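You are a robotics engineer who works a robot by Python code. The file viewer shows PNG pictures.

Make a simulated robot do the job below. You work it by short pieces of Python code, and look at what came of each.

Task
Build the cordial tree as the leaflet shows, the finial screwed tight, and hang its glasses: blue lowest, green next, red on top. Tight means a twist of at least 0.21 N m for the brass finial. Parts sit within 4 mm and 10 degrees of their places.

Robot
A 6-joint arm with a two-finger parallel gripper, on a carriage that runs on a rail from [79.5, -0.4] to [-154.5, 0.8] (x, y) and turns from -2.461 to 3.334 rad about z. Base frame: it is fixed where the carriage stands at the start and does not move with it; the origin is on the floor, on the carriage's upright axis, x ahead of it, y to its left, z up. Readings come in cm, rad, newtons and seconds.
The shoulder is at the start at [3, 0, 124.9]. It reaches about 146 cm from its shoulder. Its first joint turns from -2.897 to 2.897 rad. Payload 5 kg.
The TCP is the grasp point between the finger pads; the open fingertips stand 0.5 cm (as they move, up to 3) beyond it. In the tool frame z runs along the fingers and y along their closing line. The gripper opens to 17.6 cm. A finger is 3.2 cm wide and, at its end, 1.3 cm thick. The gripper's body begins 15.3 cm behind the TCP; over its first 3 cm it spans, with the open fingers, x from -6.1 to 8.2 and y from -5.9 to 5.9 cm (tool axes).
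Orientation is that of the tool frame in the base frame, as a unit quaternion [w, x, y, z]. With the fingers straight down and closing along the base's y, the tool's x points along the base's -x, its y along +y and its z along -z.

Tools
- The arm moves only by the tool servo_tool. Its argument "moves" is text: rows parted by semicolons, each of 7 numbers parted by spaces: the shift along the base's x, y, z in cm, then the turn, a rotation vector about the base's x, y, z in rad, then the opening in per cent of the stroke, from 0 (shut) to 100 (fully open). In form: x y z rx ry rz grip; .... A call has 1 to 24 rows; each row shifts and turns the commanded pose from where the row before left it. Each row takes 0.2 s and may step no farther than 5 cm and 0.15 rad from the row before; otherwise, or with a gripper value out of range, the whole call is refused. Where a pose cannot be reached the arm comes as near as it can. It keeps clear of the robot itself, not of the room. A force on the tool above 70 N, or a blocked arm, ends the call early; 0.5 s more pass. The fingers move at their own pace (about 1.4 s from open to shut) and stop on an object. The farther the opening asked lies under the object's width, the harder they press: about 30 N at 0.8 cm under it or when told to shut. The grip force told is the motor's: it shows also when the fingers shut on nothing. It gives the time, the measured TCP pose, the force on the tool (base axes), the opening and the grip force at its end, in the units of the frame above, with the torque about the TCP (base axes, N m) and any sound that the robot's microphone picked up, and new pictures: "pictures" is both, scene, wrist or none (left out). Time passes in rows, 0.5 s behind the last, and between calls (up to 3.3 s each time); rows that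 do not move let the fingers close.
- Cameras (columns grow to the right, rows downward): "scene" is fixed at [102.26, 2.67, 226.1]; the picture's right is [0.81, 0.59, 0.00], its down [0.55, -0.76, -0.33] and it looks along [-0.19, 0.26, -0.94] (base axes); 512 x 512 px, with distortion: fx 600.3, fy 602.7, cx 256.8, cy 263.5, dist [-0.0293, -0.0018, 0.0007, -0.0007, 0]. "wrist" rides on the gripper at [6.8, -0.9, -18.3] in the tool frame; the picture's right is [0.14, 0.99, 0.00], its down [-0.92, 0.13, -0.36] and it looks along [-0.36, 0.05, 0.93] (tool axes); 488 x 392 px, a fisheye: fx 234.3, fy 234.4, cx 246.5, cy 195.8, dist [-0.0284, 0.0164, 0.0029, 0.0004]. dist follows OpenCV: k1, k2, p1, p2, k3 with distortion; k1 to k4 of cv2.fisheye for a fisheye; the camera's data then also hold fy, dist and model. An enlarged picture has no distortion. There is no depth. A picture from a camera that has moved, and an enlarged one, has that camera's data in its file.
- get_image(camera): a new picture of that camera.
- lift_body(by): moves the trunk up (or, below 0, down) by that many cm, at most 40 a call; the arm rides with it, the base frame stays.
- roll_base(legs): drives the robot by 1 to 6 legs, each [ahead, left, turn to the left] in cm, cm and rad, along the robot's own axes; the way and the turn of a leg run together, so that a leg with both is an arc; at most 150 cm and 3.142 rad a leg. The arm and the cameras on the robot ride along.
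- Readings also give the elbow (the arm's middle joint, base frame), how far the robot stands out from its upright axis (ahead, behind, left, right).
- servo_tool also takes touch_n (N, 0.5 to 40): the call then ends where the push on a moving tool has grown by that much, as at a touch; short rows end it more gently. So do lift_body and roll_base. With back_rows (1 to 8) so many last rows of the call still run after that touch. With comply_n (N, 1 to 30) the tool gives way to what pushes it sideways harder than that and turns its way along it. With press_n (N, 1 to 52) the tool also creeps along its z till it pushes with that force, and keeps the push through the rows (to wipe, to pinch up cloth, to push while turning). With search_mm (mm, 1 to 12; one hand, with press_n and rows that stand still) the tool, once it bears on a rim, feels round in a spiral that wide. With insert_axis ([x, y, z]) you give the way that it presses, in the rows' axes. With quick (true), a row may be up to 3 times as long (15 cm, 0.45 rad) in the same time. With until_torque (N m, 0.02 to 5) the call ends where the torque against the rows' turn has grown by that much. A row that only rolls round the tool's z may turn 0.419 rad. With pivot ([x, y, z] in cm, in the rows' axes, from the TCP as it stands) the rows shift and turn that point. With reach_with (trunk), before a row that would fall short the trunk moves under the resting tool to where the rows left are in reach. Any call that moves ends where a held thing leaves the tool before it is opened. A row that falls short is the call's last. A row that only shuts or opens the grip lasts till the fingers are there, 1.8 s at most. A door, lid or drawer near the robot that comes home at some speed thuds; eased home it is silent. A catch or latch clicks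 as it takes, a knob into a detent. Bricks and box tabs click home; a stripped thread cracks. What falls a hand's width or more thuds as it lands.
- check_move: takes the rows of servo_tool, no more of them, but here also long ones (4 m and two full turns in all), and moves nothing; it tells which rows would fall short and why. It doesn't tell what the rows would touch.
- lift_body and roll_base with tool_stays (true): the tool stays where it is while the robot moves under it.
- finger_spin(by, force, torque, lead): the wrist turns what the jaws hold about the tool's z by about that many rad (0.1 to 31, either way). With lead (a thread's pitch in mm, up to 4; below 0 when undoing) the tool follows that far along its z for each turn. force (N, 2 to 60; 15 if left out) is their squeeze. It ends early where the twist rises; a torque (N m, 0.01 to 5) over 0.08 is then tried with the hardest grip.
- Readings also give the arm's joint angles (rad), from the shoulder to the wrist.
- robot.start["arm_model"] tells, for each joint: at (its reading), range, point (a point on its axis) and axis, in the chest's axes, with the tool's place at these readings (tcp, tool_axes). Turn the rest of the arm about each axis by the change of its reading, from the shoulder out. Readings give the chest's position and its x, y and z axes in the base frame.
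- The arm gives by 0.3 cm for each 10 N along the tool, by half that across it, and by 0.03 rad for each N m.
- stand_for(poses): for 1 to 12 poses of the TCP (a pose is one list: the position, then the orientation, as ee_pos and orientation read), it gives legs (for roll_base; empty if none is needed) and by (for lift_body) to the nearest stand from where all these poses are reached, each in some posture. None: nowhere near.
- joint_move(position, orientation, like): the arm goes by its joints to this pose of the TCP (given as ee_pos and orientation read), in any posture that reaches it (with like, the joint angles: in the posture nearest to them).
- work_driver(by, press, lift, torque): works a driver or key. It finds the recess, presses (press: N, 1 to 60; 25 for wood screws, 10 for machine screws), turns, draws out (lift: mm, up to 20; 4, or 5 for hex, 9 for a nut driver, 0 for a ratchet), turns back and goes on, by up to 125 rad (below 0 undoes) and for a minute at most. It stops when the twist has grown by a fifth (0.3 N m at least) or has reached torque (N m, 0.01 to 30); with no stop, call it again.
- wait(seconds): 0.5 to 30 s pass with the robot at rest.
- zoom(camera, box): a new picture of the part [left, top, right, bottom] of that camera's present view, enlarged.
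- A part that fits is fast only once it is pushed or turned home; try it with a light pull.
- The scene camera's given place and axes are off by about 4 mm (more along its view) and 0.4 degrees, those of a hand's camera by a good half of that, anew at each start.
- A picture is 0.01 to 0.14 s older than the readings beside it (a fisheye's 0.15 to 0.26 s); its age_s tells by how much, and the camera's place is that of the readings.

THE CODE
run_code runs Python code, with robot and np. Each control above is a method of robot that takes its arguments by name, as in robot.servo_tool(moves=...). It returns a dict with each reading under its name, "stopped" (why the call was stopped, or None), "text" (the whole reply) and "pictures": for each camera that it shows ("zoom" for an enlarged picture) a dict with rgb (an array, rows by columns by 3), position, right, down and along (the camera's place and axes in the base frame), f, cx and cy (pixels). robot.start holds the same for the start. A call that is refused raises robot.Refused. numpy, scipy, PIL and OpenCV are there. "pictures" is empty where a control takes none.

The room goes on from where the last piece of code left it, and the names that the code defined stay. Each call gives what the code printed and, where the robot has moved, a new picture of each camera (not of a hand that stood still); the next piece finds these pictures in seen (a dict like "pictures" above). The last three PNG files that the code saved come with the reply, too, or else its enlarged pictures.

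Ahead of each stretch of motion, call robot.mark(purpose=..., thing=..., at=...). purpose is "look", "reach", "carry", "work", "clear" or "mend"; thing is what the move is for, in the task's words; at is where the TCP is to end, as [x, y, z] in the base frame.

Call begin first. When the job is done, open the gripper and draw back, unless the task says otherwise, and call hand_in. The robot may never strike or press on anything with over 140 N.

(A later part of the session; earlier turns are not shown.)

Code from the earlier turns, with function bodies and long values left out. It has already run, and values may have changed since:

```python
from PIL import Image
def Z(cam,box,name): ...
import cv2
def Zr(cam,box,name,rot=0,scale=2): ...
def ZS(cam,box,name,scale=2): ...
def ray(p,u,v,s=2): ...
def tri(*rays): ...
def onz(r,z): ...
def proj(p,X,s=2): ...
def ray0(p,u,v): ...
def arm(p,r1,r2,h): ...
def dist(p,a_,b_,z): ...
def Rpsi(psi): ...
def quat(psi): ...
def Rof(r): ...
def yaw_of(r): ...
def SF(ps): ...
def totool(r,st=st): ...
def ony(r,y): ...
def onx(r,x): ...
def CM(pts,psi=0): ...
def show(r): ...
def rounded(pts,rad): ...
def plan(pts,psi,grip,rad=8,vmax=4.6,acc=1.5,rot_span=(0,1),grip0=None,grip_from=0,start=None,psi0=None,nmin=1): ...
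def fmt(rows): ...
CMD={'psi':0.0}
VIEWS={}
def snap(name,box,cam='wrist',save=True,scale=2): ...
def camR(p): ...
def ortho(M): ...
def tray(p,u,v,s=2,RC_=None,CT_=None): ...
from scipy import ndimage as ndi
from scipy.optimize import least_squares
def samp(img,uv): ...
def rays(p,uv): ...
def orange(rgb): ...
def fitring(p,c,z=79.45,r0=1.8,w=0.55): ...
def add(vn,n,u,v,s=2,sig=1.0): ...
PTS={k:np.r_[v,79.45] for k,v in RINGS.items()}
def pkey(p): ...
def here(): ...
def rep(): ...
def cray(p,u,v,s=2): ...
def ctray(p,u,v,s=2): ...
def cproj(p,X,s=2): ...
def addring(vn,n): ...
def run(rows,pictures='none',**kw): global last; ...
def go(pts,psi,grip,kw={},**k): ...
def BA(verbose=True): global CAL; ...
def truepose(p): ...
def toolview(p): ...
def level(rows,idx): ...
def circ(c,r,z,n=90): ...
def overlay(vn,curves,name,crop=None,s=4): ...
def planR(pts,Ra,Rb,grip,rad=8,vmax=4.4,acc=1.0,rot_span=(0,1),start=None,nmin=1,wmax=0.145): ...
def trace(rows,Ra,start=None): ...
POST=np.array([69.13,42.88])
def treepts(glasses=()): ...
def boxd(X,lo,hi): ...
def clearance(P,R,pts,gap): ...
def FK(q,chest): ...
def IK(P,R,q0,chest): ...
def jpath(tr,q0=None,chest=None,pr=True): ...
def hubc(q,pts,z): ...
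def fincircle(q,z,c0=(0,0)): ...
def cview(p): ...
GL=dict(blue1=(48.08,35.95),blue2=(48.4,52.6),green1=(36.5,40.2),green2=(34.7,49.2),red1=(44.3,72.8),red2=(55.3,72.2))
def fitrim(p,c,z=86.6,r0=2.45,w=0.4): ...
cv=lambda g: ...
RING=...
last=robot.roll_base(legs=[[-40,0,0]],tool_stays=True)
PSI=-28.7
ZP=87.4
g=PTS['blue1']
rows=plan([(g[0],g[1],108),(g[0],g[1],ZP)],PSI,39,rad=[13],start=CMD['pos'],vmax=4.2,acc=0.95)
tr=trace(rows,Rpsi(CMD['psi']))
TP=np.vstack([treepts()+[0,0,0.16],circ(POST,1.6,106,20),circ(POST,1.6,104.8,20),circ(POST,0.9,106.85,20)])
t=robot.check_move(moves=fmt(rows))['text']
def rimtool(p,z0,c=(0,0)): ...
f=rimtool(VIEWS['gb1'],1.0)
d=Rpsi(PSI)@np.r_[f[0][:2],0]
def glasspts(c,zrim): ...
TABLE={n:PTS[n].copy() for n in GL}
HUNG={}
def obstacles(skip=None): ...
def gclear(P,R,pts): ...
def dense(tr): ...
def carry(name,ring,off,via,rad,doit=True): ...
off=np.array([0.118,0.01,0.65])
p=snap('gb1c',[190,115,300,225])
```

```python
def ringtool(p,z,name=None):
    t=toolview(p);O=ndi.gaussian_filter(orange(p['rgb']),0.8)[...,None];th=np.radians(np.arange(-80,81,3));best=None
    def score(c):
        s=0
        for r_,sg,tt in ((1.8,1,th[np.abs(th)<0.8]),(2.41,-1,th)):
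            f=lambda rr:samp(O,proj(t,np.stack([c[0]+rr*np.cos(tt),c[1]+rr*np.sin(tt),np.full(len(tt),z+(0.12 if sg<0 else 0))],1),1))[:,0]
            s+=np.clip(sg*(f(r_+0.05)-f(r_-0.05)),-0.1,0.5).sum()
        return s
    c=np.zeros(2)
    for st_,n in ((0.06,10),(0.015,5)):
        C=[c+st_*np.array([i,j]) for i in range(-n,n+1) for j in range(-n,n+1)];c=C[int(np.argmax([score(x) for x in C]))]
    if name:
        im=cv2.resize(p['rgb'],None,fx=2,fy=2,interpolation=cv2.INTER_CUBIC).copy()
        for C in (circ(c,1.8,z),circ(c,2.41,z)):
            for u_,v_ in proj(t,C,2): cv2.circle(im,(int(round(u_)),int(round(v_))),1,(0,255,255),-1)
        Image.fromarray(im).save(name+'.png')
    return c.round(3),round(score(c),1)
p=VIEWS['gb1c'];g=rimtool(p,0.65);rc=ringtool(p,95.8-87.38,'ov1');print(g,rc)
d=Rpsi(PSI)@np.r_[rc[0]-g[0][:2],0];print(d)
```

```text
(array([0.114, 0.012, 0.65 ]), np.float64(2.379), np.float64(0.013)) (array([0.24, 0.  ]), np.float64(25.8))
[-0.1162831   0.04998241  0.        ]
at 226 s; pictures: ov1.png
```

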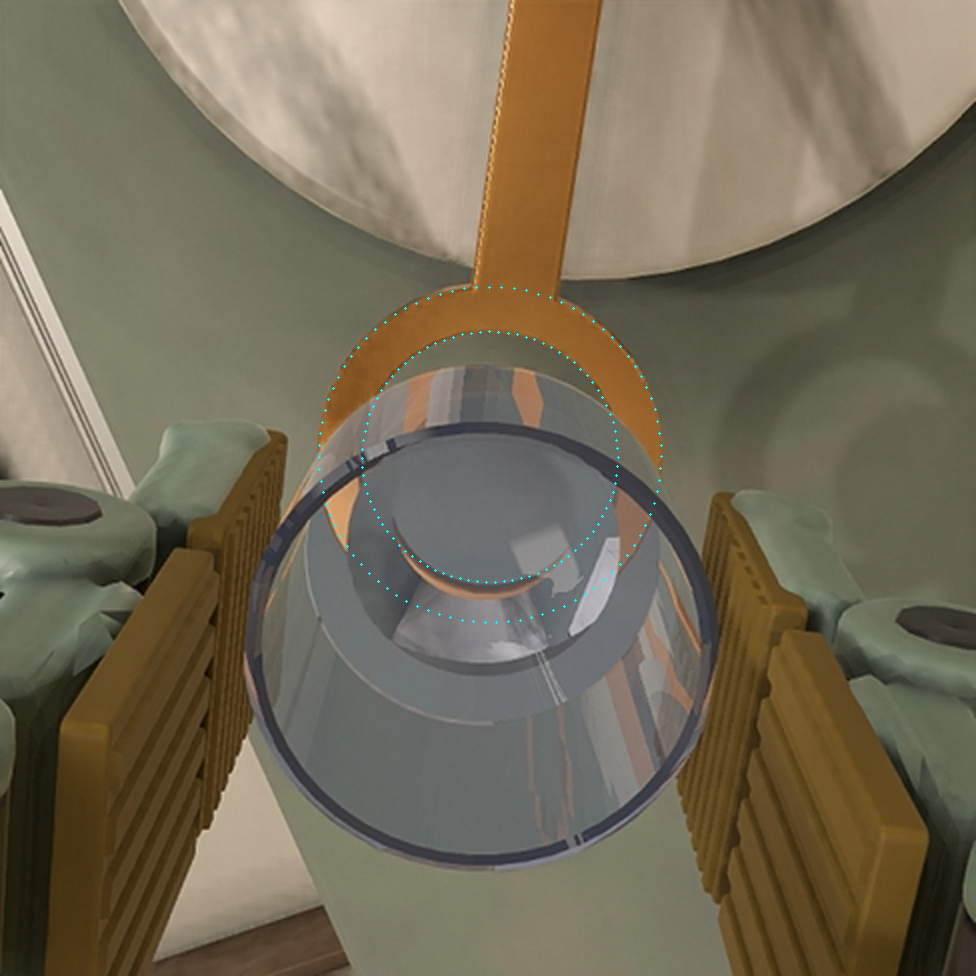

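```python
def seat(d,ring,zexp):
    h=np.mean([last['ee_pos'][2],here()[0][2]])-zexp
    n=int(round((h-0.75)/0.5));a=(h-0.75)/n
    rows=[[d[0]*0.55,d[1]*0.55,-0.25,0,0,0,25]]+[[0,0,-a,0,0,0,25]]*n+[[0,0,-0.25,0,0,0,25]]*4
    global last
    r=robot.servo_tool(moves=fmt(rows),touch_n=3.5);last=r;show(r);P,R=rep()
    CMD['pos']=(P+np.array(r['ee_pos']))/2;print('seated at',CMD['pos'].round(2),'expected z',zexp)
    return r
r=seat(d,'lowE',91.8)
p=snap('gb1d',[190,115,300,225]);print(rimtool(p,0.65))
```

```text
Traceback (most recent call last):
  File "code78", line 5
SyntaxError: name 'last' is used prior to global declaration
at 226 s; pictures: none, as the robot has not moved
```

```python
def seat(d,ring,zexp):
    global last
    h=np.mean([last['ee_pos'][2],here()[0][2]])-zexp
    n=int(round((h-0.75)/0.5));a=(h-0.75)/n
    rows=[[d[0]*0.55,d[1]*0.55,-0.25,0,0,0,25]]+[[0,0,-a,0,0,0,25]]*n+[[0,0,-0.25,0,0,0,25]]*4
    r=robot.servo_tool(moves=fmt(rows),touch_n=3.5);last=r;show(r);P,R=rep()
    CMD['pos']=(P+np.array(r['ee_pos']))/2;print('seated at',CMD['pos'].round(2),'expected z',zexp)
    return r
r=seat(d,'lowE',91.8)
p=snap('gb1d',[190,115,300,225]);print(rimtool(p,0.65))
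```

```text
t 228.1 pos [77.95, 37.93, 92.0] yaw -28.49 q [-0.002, 0.246, 0.969, 0.0] F [0.2, -0.1, 0.7] T [-0.01, 0.05, 0.0] gap 4.85 gf 14.8 stop stopped in row 10: the force on the tool changed by as much as was asked; the commanded pose now lies on the row's line, as far along as the tool got
   joints allow a turn about the tool's z of [2.094, -3.84]
   stopped in row 10 the force on the tool changed by as much as was asked; the commanded pose now lies on the row's line, as far along as the tool got
cam-tcp [77.996 38.095 92.011] yaw -28.58 tilt [0.0027 0.002 ] read [77.95, 37.93, 92.0]
seated at [77.97 38.01 92.01] expected z 91.8
(array([ 0.061, -0.017,  0.65 ]), np.float64(2.339), np.float64(0.009))
at 228 s; pictures: scene, wrist, gb1d.png
```

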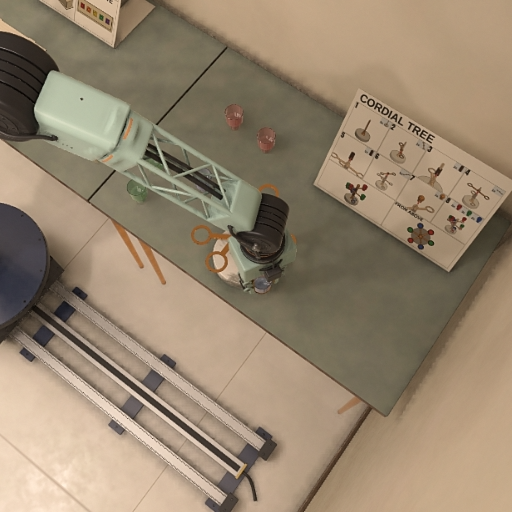

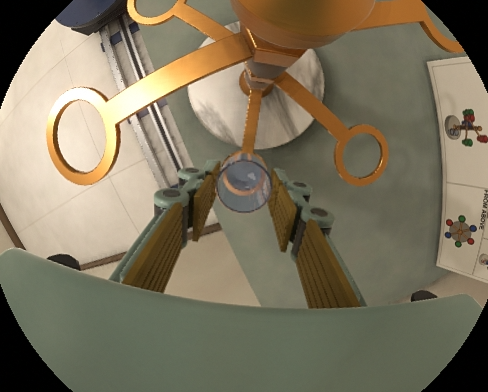

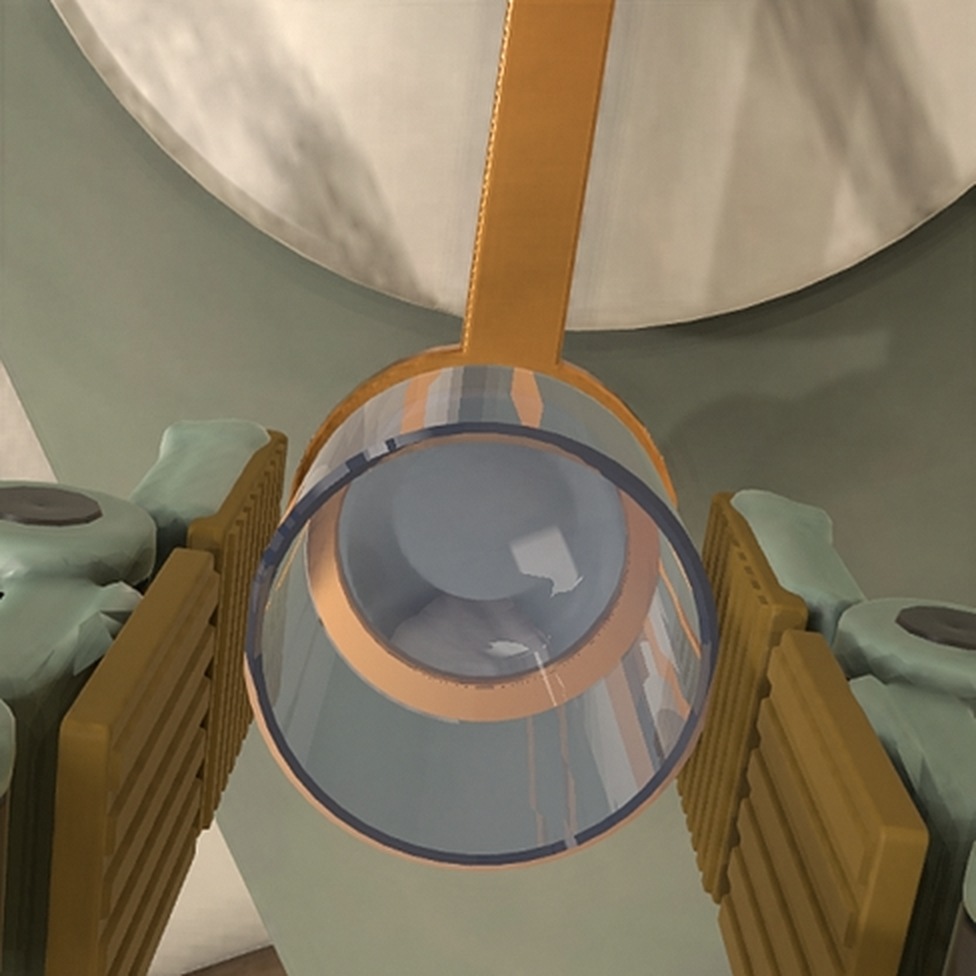

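```python
def release(name,ring):
    robot.mark(purpose='clear',thing=name[:-1]+' glass',at=[float(x) for x in CMD['pos']])
    r=run([[0,0,0,0,0,0,38]])
    p=snap('rel_'+name,[190,115,300,225]);print('after release',rimtool(p,0.65))
    TABLE.pop(name,None);HUNG[name]=np.r_[RING[ring][:2],RING[ring][2]+3.95]
def fetch(name,via,rad,dz=0.0):
    g=TABLE[name];c0=CMD['pos']
    pts=[(c0[0],c0[1],via[0])]+list(via[1:-1])+[(g[0],g[1],via[-1]),(g[0],g[1],ZP+dz)]
    rows=plan(pts,PSI,38,rad=rad,start=c0,vmax=4.4,acc=0.95)
    ob=obstacles();tr=dense(trace(rows,Rpsi(PSI)));ch=[min(clearance(a,b,ob,6.7)) for a,b in tr]
    t=robot.check_move(moves=fmt(rows[:24]))['text'];print(len(rows),ch[::2],t)
    if t.startswith('every') and min(ch)>=0.7 and len(rows)<=24:
        robot.mark(purpose='reach',thing=name[:-1]+' glass',at=[float(g[0]),float(g[1]),ZP])
        r=run(rows);P,R=rep();z=np.mean([P[2],r['ee_pos'][2]])
        p=snap('at_'+name,[190,125,300,235]);f=rimtool(p,z-86.72);print(f);return f[0],z
    print('NOT RUN')
release('blue1','lowE')
res=fetch('blue2',[114,112],[6,12],dz=-0.1)
```

```text
t 228.7 pos [78.01, 38.11, 91.99] yaw -28.49 q [-0.002, 0.246, 0.969, 0.0] F [-0.2, -0.4, -0.8] T [-0.01, -0.02, 0.01] gap 6.72 gf 0.0 stop None
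   mean force [-0.53, -0.37, 0.28]
   joints allow a turn about the tool's z of [2.094, -3.84]
after release (array([ 0.263, -0.121,  0.65 ]), np.float64(2.391), np.float64(0.018))
21 [0.9, 0.9, 0.9, 0.9, 1.3, 1.3, 1.3, 2.8, 3.3, 5.5, 6.8, 6.0, 4.8, 4.1, 3.9, 4.6, 6.4, 8.6, 10.1, 11.1, 12.1, 13.3, 13.8, 12.8, 9.9, 7.0, 4.5, 2.3, 1.0, 0.9, 0.9, 0.9] every row is in reach
t 233.4 pos [48.35, 52.48, 87.31] yaw -28.60 q [0.0, 0.247, 0.969, 0.001] F [-0.7, 0.3, -0.8] T [-0.01, -0.02, -0.03] gap 6.7 gf 0.1 stop None
   joints allow a turn about the tool's z of [1.745, -4.189]
cam-tcp [48.417 52.683 87.242] yaw -28.71 tilt [ 0.0033 -0.    ] read [48.35, 52.48, 87.31]
(array([0.192, 0.006, 0.556]), np.float64(2.398), np.float64(0.015))
at 233 s; pictures: scene, wrist, rel_blue1.png, at_blue2.png
```

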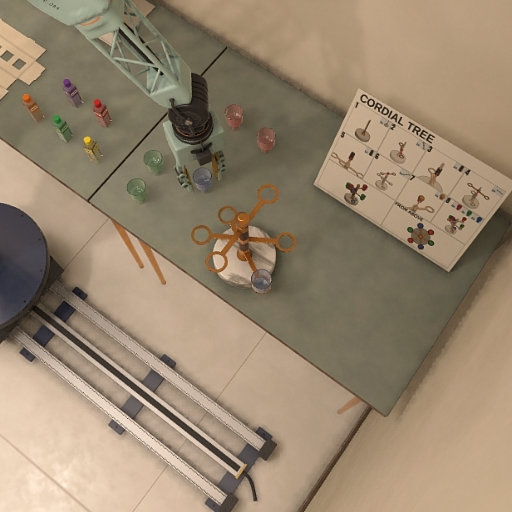

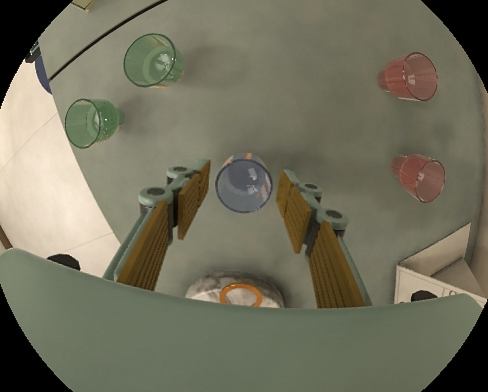

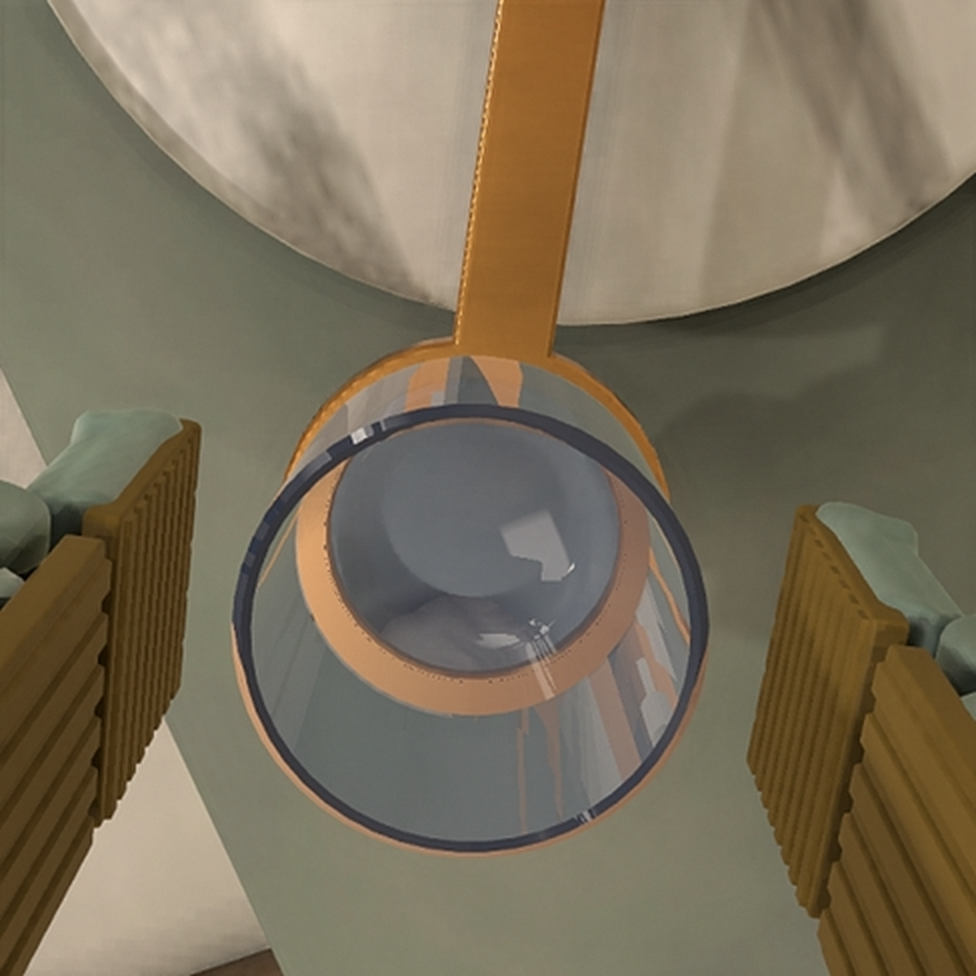

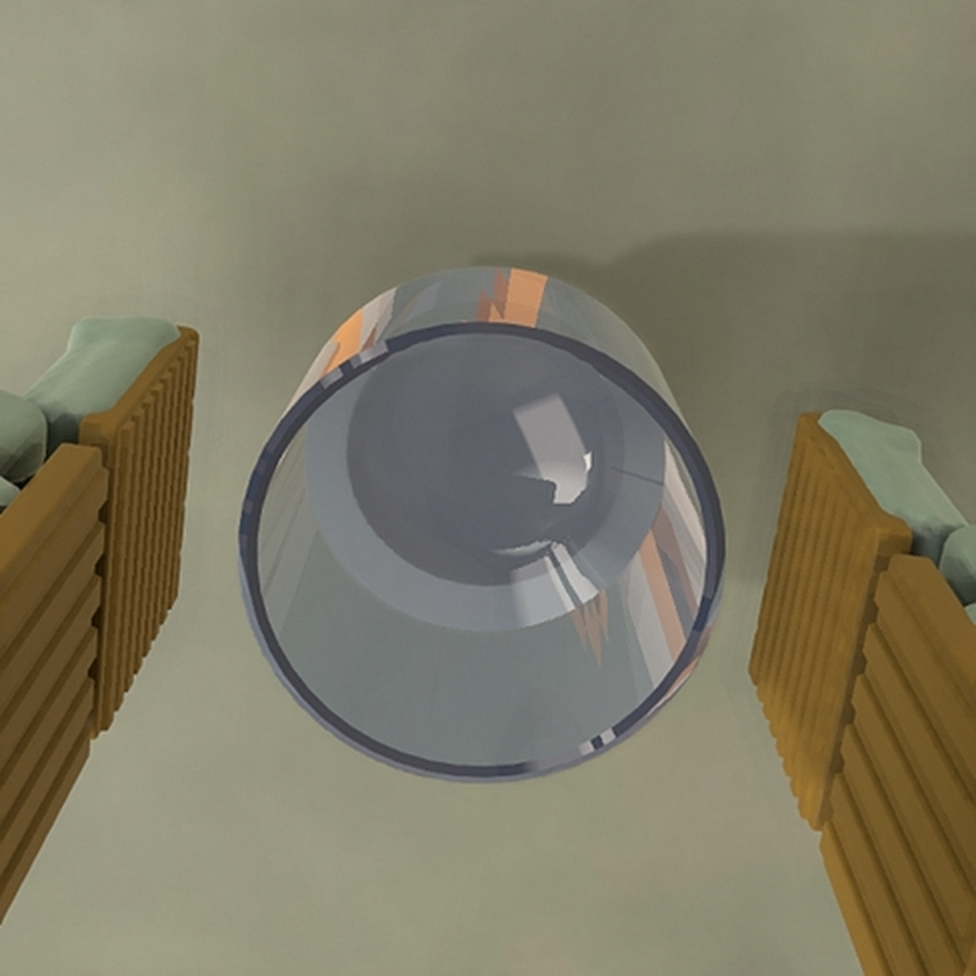

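```python
def grab(name,res):
    f,z=res;d=Rpsi(PSI)@np.r_[f[0]*0.3,f[1]*0.6,0]
    r=run([[d[0],d[1],0,0,0,0,33],[0,0,0,0,0,0,25]])
    assert 4.5<r['finger_gap']<5.1 and r['finger_force']>8
    P,R=here();z=np.mean([P[2],r['ee_pos'][2],z,z])
    p=snap('in_'+name,[190,125,300,235],save=False);f=rimtool(p,z-86.72);print('in hand',f);return f[0]
def look(name,ring,off):
    P,R=here();z=np.mean([P[2],last['ee_pos'][2]])
    p=snap('ov_'+name,[190,115,300,225],save=False);g=rimtool(p,off[2]);rc=ringtool(p,z-RING[ring][2],'ring_'+name)
    d=Rpsi(PSI)@np.r_[rc[0]-g[0][:2],0];print('glass',g,'ring',rc,'shift',d.round(3));return d
off=grab('blue2',res)
tg=carry('blue2','lowW',off,[98,98],[7,2.0])
if tg is not None: d=look('blue2','lowW',off)
```

```text
t 234.4 pos [48.24, 52.58, 87.32] yaw -28.60 q [0.0, 0.247, 0.969, 0.001] F [0.2, 1.2, 0.1] T [-0.01, 0.0, 0.01] gap 4.71 gf 8.6 stop None
   joints allow a turn about the tool's z of [1.745, -4.189]
in hand (array([ 0.039, -0.011,  0.557]), np.float64(2.339), np.float64(0.008))
10 rows; hand 1.7 glass [8.1, 8.1, 8.1, 8.1, 8.1, 7.9, 8.0, 6.6, 5.1, 3.6, 3.1, 3.0, 2.7, 2.0, 1.5, 1.1] every row is in reach
t 236.9 pos [60.34, 47.65, 95.77] yaw -28.49 q [0.0, 0.246, 0.969, 0.001] F [-0.2, 0.5, -1.3] T [-0.01, -0.01, 0.01] gap 4.71 gf 8.6 stop None
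   joints allow a turn about the tool's z of [1.92, -4.014]
cam-tcp [60.357 47.657 95.843] yaw -28.78 tilt [0.0034 0.0014] read [60.34, 47.65, 95.77]
glass (array([ 0.036, -0.01 ,  0.557]), np.float64(2.339), np.float64(0.008)) ring (array([0.105, 0.015]), np.float64(30.7)) shift [-0.049  0.055  0.   ]
at 237 s; pictures: scene, wrist, ring_blue2.png
```

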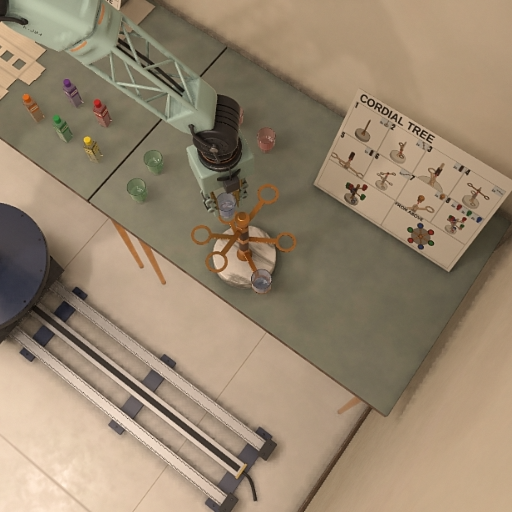

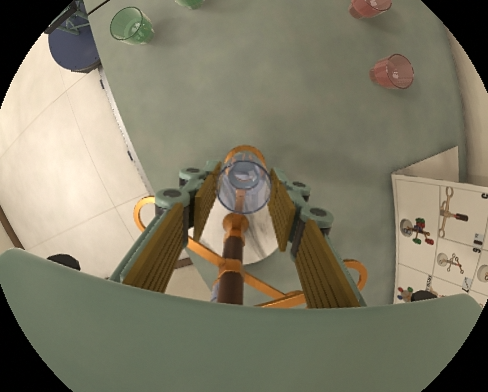

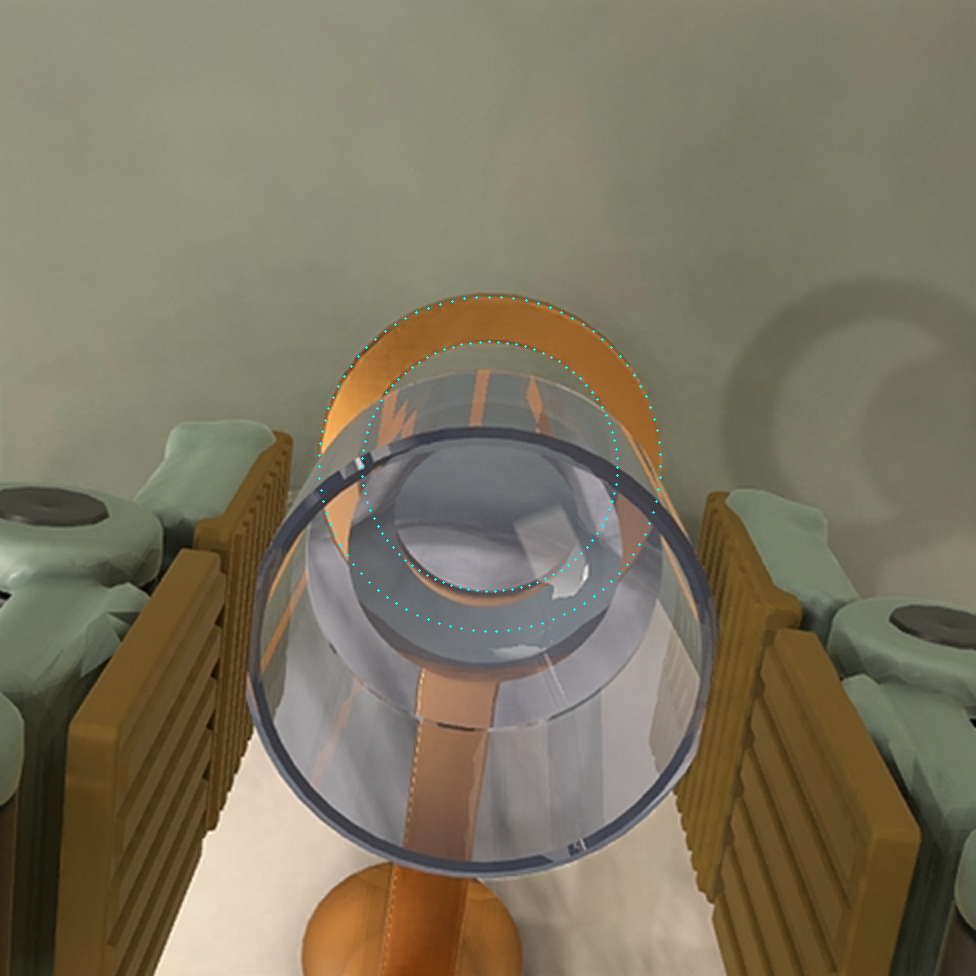

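```python
r=seat(d*0.5,'lowW',91.92)
ok=r['stopped'] is not None and abs(CMD['pos'][2]-91.92)<0.3
print(ok)
if ok:
    release('blue2','lowW')
    res=fetch('green1',[98,97],[3.0,6],dz=0.0)
```

```text
t 239.8 pos [60.17, 47.52, 91.86] yaw -28.60 q [0.0, 0.247, 0.969, 0.001] F [0.0, 0.2, 0.1] T [0.01, 0.02, -0.01] gap 4.71 gf 8.5 stop stopped in row 11: the force on the tool changed by as much as was asked; the commanded pose now lies on the row's line, as far along as the tool got
   joints allow a turn about the tool's z of [1.92, -4.014]
   stopped in row 11 the force on the tool changed by as much as was asked; the commanded pose now lies on the row's line, as far along as the tool got
cam-tcp [60.416 47.716 91.83 ] yaw -28.74 tilt [ 0.0041 -0.    ] read [60.17, 47.52, 91.86]
seated at [60.29 47.62 91.85] expected z 91.92
True
t 240.6 pos [60.18, 47.51, 91.86] yaw -28.60 q [0.0, 0.247, 0.969, 0.001] F [0.4, 0.1, -0.4] T [0.0, 0.02, 0.01] gap 6.67 gf 0.0 stop None
   mean force [-0.25, -0.04, 0.07]
   joints allow a turn about the tool's z of [1.92, -4.014]
after release (array([0.041, 0.007, 0.65 ]), np.float64(2.35), np.float64(0.009))
13 [0.8, 0.8, 0.8, 0.8, 1.4, 2.5, 3.4, 3.4, 4.1, 6.0, 8.5, 7.6, 7.4, 6.0, 4.2, 2.3, 1.0, 0.9, 0.9, 0.9] every row is in reach
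t 243.6 pos [36.73, 40.34, 87.23] yaw -28.60 q [-0.001, 0.247, 0.969, 0.0] F [0.1, 0.9, 0.2] T [0.01, 0.1, 0.01] gap 6.67 gf 0.1 stop None
   joints allow a turn about the tool's z of [1.92, -4.189]
cam-tcp [36.742 40.246 87.244] yaw -28.65 tilt [0.0026 0.0015] read [36.73, 40.34, 87.23]
(array([ 0.374, -0.167,  0.517]), np.float64(2.379), np.float64(0.01))
at 244 s; pictures: scene, wrist, rel_blue2.png, at_green1.png
```

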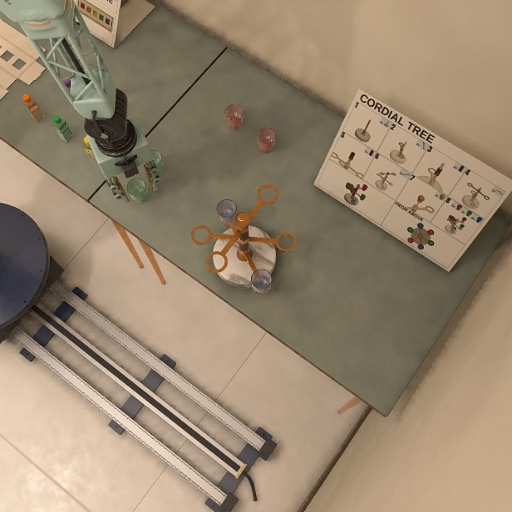

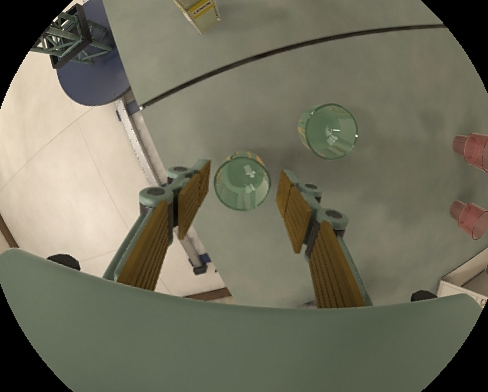

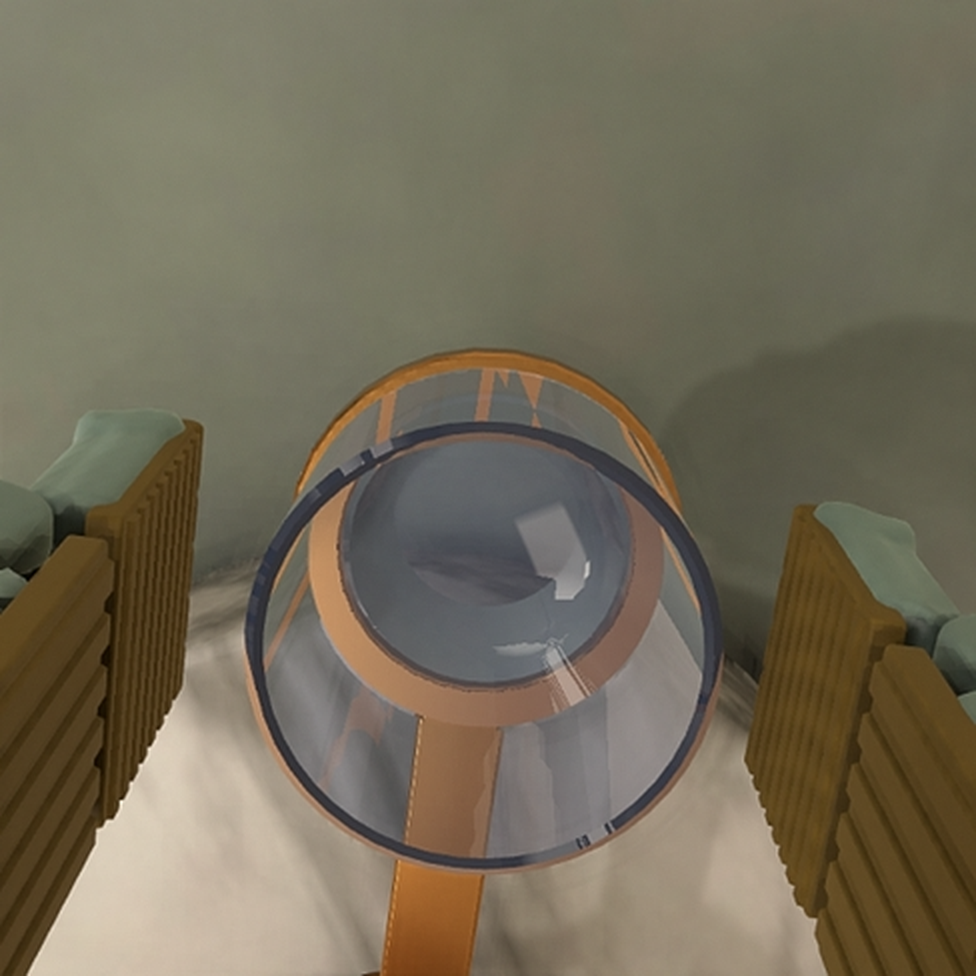

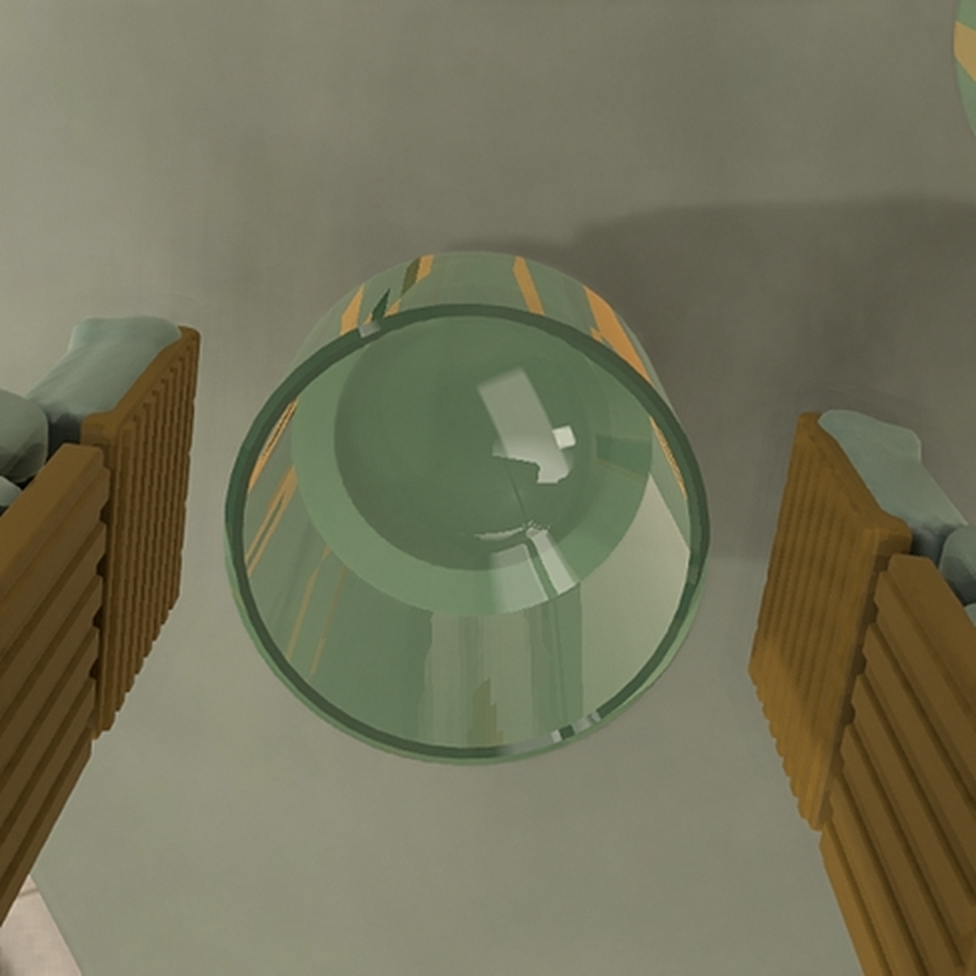

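```python
GRIP=24.3
def grab(name,res):
    f,z=res;d=Rpsi(PSI)@np.r_[f[0]*0.55,f[1]*0.6,0]
    r=run([[d[0],d[1],0,0,0,0,33],[0,0,0,0,0,0,GRIP]])
    assert 4.5<r['finger_gap']<5.1 and r['finger_force']>7
    P,R=here();z=np.mean([P[2],r['ee_pos'][2],z,z])
    p=snap('in_'+name,[190,125,300,235],save=False);f=rimtool(p,z-86.72);print('in hand',f);return f[0]
def carry(name,ring,off,via,rad,doit=True):
    tg=np.r_[RING[ring][:2]-(Rpsi(PSI)@np.r_[off[:2],0])[:2],RING[ring][2]+off[2]+6.85+1.1]
    c0=CMD['pos']
    pts=[(c0[0],c0[1],via[0])]+list(via[1:-1])+[(tg[0],tg[1],via[-1]),tg]
    rows=plan(pts,PSI,GRIP,rad=rad,start=c0,vmax=4.3,acc=0.9)
    ob=obstacles(name);tr=dense(trace(rows,Rpsi(PSI)))
    ch=[min(clearance(a,b,ob,4.9)) for a,b in tr];cg=[gclear(a,b,ob) for a,b in tr]
    t=robot.check_move(moves=fmt(rows[:24]))['text']
    print(len(rows),'rows; hand',min(ch),'glass',cg[::2],t)
    if doit and t.startswith('every') and min(ch)>1.2 and min(cg[:-9])>1.5 and len(rows)<=24:
        robot.mark(purpose='carry',thing=name[:-1]+' glass',at=[float(tg[0]),float(tg[1]),float(tg[2]-4.0)])
        r=run(rows);rep();return tg
    print('NOT RUN')
def seat(d,ring,zexp):
    global last
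    h=np.mean([last['ee_pos'][2],here()[0][2]])-zexp
    n=int(round((h-0.75)/0.5));a=(h-0.75)/n
    rows=[[d[0]*0.55,d[1]*0.55,-0.25,0,0,0,GRIP]]+[[0,0,-a,0,0,0,GRIP]]*n+[[0,0,-0.25,0,0,0,GRIP]]*5
    r=robot.servo_tool(moves=fmt(rows),touch_n=3.5);last=r;show(r);P,R=rep()
    CMD['pos']=(P+np.array(r['ee_pos']))/2;print('seated at',CMD['pos'].round(2),'expected z',zexp)
    return r['stopped'] is not None and abs(CMD['pos'][2]-zexp)<0.3
off=grab('green1',res)
tg=carry('green1','midW',off,[104.5,105],[13,2.0])
if tg is not None: d=look('green1','midW',off)
```

```text
t 244.5 pos [36.39, 40.42, 87.23] yaw -28.60 q [0.0, 0.247, 0.969, 0.001] F [-0.6, -1.0, 1.5] T [0.0, -0.01, 0.04] gap 4.82 gf 17.2 stop None
   joints allow a turn about the tool's z of [1.92, -4.189]
in hand (array([ 0.035, -0.018,  0.534]), np.float64(2.381), np.float64(0.032))
14 rows; hand 2.4 glass [4.1, 4.1, 4.1, 4.1, 4.1, 4.4, 5.0, 6.0, 7.8, 10.0, 12.0, 12.3, 9.8, 7.3, 5.1, 3.4, 3.1, 3.0, 2.7, 2.0, 1.4, 1.1] every row is in reach
t 247.7 pos [60.62, 37.91, 102.63] yaw -28.49 q [0.0, 0.246, 0.969, 0.001] F [-0.2, 0.7, -0.2] T [0.01, 0.04, 0.0] gap 4.82 gf 16.7 stop None
   joints allow a turn about the tool's z of [1.92, -3.84]
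cam-tcp [ 60.539  37.986 102.789] yaw -28.66 tilt [ 0.0032 -0.0011] read [60.62, 37.91, 102.63]
glass (array([0.013, 0.04 , 0.534]), np.float64(2.388), np.float64(0.038)) ring (array([ 0.075, -0.255]), np.float64(29.3)) shift [-0.196 -0.229  0.   ]
at 248 s; pictures: scene, wrist, ring_green1.png
```

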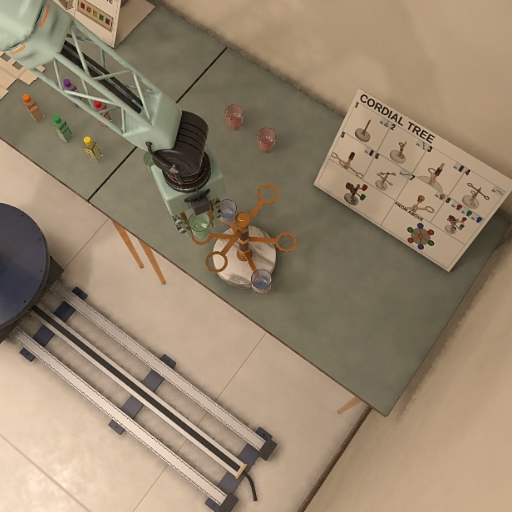

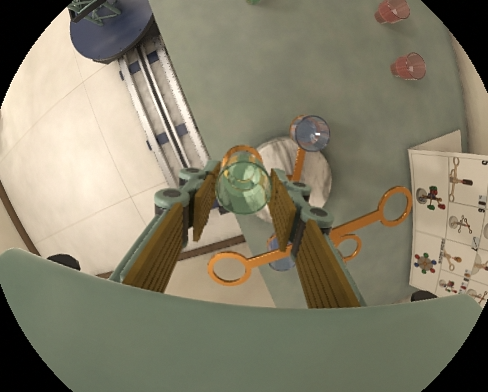

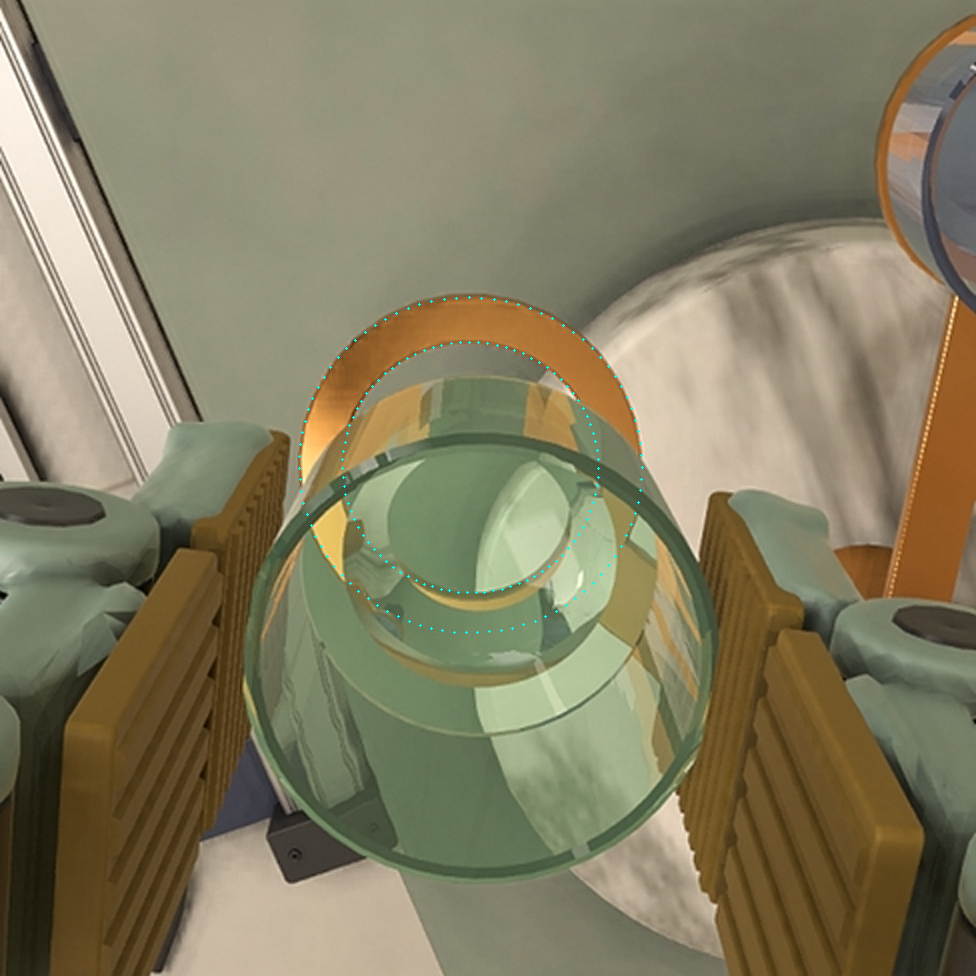

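```python
ok=seat(d*1.15,'midW',98.85)
print(ok)
if ok:
    release('green1','midW')
    res=fetch('green2',[104.5,102],[3.0,10],dz=0.05)
```

```text
t 250.5 pos [60.5, 37.69, 98.82] yaw -28.49 q [-0.001, 0.246, 0.969, 0.001] F [-1.5, 0.0, 0.8] T [0.07, 0.0, -0.02] gap 4.82 gf 16.7 stop stopped in row 11: the force on the tool changed by as much as was asked; the commanded pose now lies on the row's line, as far along as the tool got
   joints allow a turn about the tool's z of [1.92, -3.84]
   stopped in row 11 the force on the tool changed by as much as was asked; the commanded pose now lies on the row's line, as far along as the tool got
cam-tcp [60.585 37.614 98.914] yaw -28.66 tilt [0.0046 0.0008] read [60.5, 37.69, 98.82]
seated at [60.54 37.65 98.87] expected z 98.85
True
t 251.3 pos [60.66, 37.64, 98.91] yaw -28.49 q [-0.001, 0.246, 0.969, 0.002] F [-0.2, -0.8, -1.6] T [0.02, -0.02, -0.02] gap 6.63 gf 0.0 stop None
   mean force [-0.97, 0.63, -0.04]
   joints allow a turn about the tool's z of [1.92, -3.84]
after release (array([0.251, 0.036, 0.65 ]), np.float64(2.402), np.float64(0.015))
15 [0.8, 0.8, 0.8, 0.8, 1.4, 2.4, 3.1, 3.9, 5.7, 8.0, 10.5, 12.6, 13.9, 12.4, 10.8, 9.0, 6.5, 4.2, 2.2, 1.0, 0.9, 0.9, 0.9] every row is in reach
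t 254.7 pos [34.85, 49.29, 87.37] yaw -28.49 q [-0.001, 0.246, 0.969, 0.001] F [1.4, -0.6, 0.3] T [-0.02, -0.04, 0.0] gap 6.63 gf 0.1 stop None
   joints allow a turn about the tool's z of [1.745, -4.363]
cam-tcp [34.825 49.307 87.427] yaw -28.66 tilt [0.0032 0.0007] read [34.85, 49.29, 87.37]
(array([ 0.242, -0.098,  0.679]), np.float64(2.401), np.float64(0.014))
at 255 s; pictures: scene, wrist, rel_green1.png, at_green2.png
```

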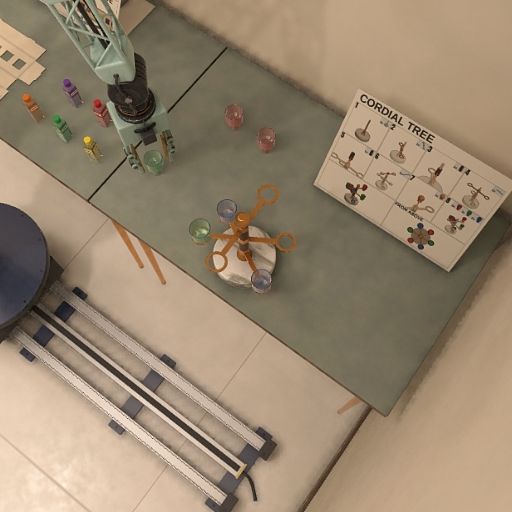

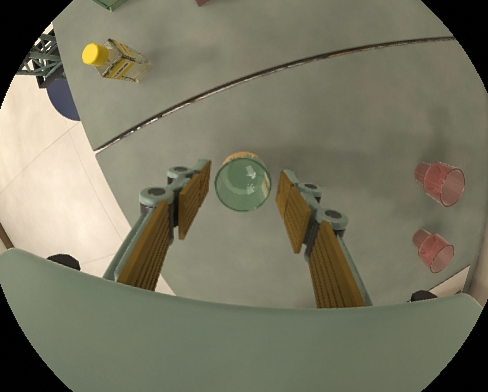

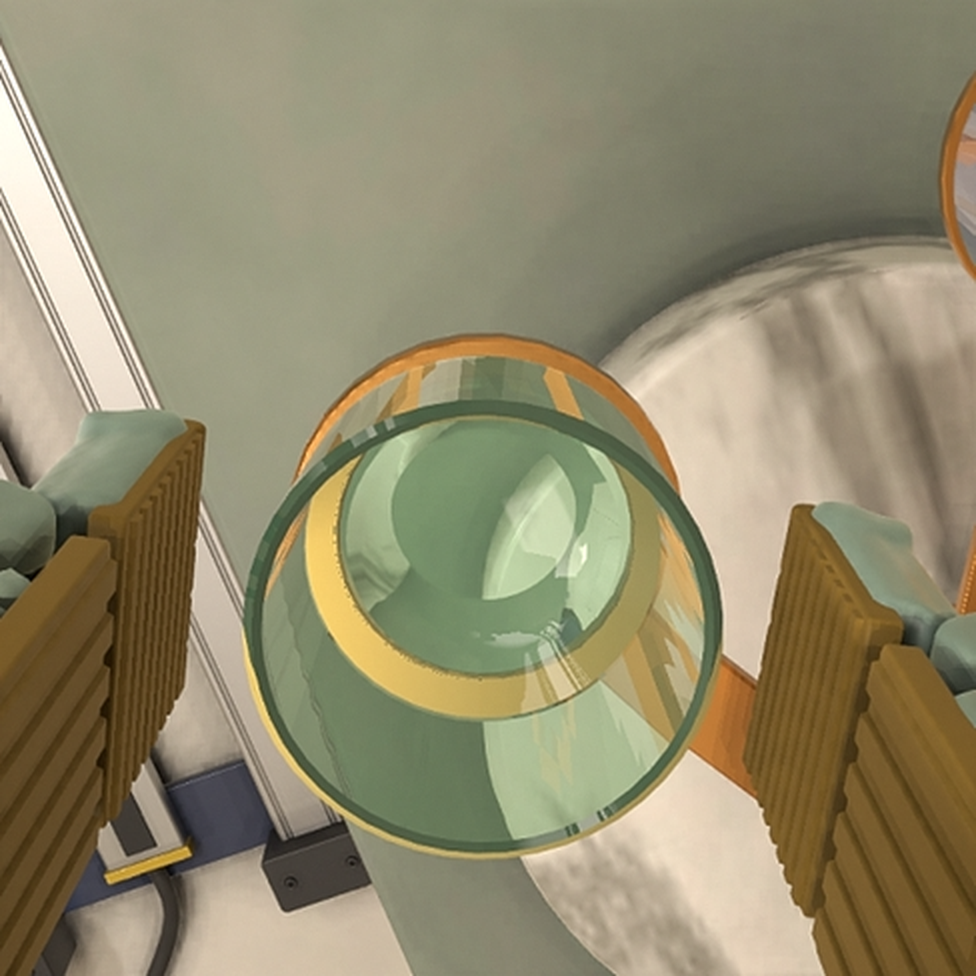

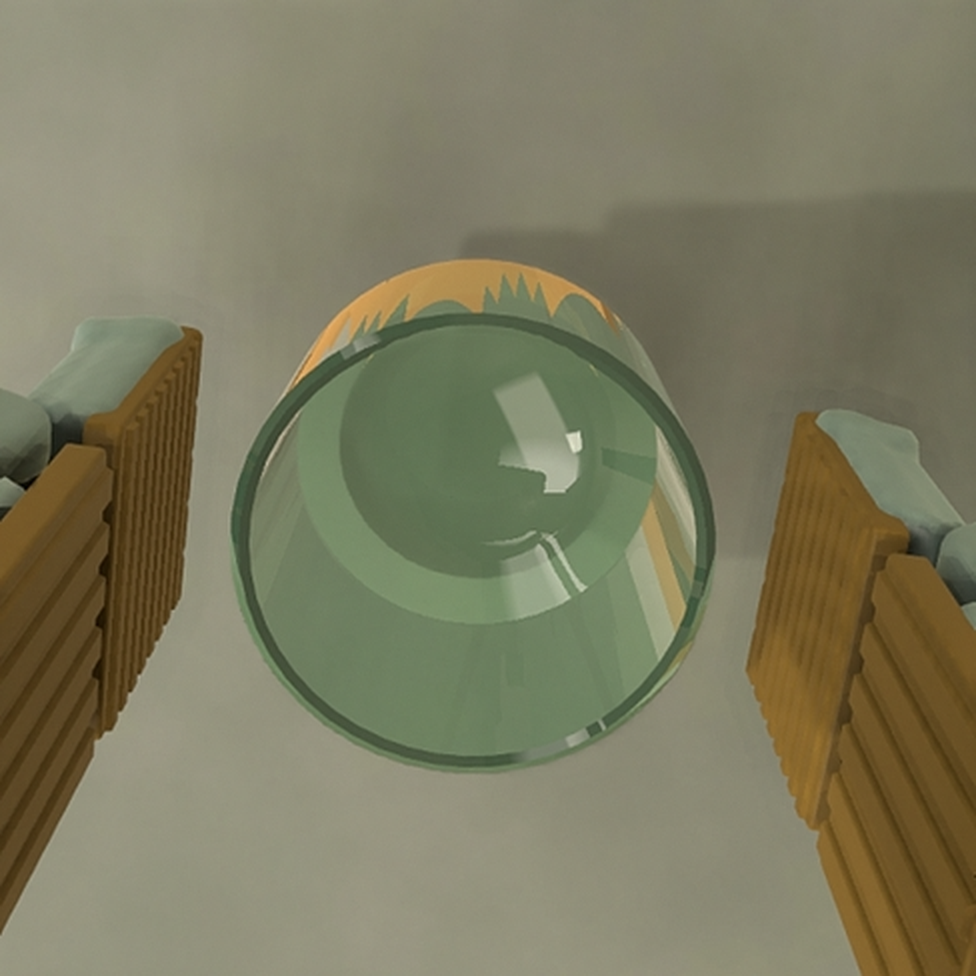

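```python
off=grab('green2',res)
tg=carry('green2','midE',off,[104,(64,51.5,112.5),112.5],[12,8,5.5])
if tg is not None: d=look('green2','midE',off)
```

```text
t 255.8 pos [34.69, 49.22, 87.42] yaw -28.49 q [0.0, 0.246, 0.969, 0.001] F [-0.4, -0.5, 0.3] T [0.0, 0.04, 0.03] gap 4.79 gf 17.1 stop None
   joints allow a turn about the tool's z of [1.745, -4.363]
in hand (array([ 0.224, -0.009,  0.675]), np.float64(2.382), np.float64(0.018))
20 rows; hand 2.8 glass [20.3, 20.3, 20.3, 20.3, 20.3, 20.3, 20.6, 20.0, 19.3, 18.5, 16.9, 15.4, 13.8, 12.4, 11.5, 11.2, 8.9, 6.5, 4.4, 3.3, 3.4, 3.6, 3.7, 4.4, 5.5, 5.7, 4.7, 3.1, 2.2, 1.6, 1.3] every row is in reach
t 260.3 pos [77.96, 48.15, 103.0] yaw -28.49 q [0.0, 0.246, 0.969, 0.001] F [0.1, -0.9, -0.7] T [0.0, -0.02, -0.02] gap 4.79 gf 17.1 stop None
   joints allow a turn about the tool's z of [1.92, -3.84]
cam-tcp [ 77.894  48.088 103.091] yaw -28.62 tilt [0.0057 0.0009] read [77.96, 48.15, 103.0]
glass (array([ 0.165, -0.014,  0.675]), np.float64(2.34), np.float64(0.007)) ring (array([ 0.225, -0.3  ]), np.float64(25.1)) shift [-0.19  -0.222  0.   ]
at 260 s; pictures: scene, wrist, ring_green2.png
```

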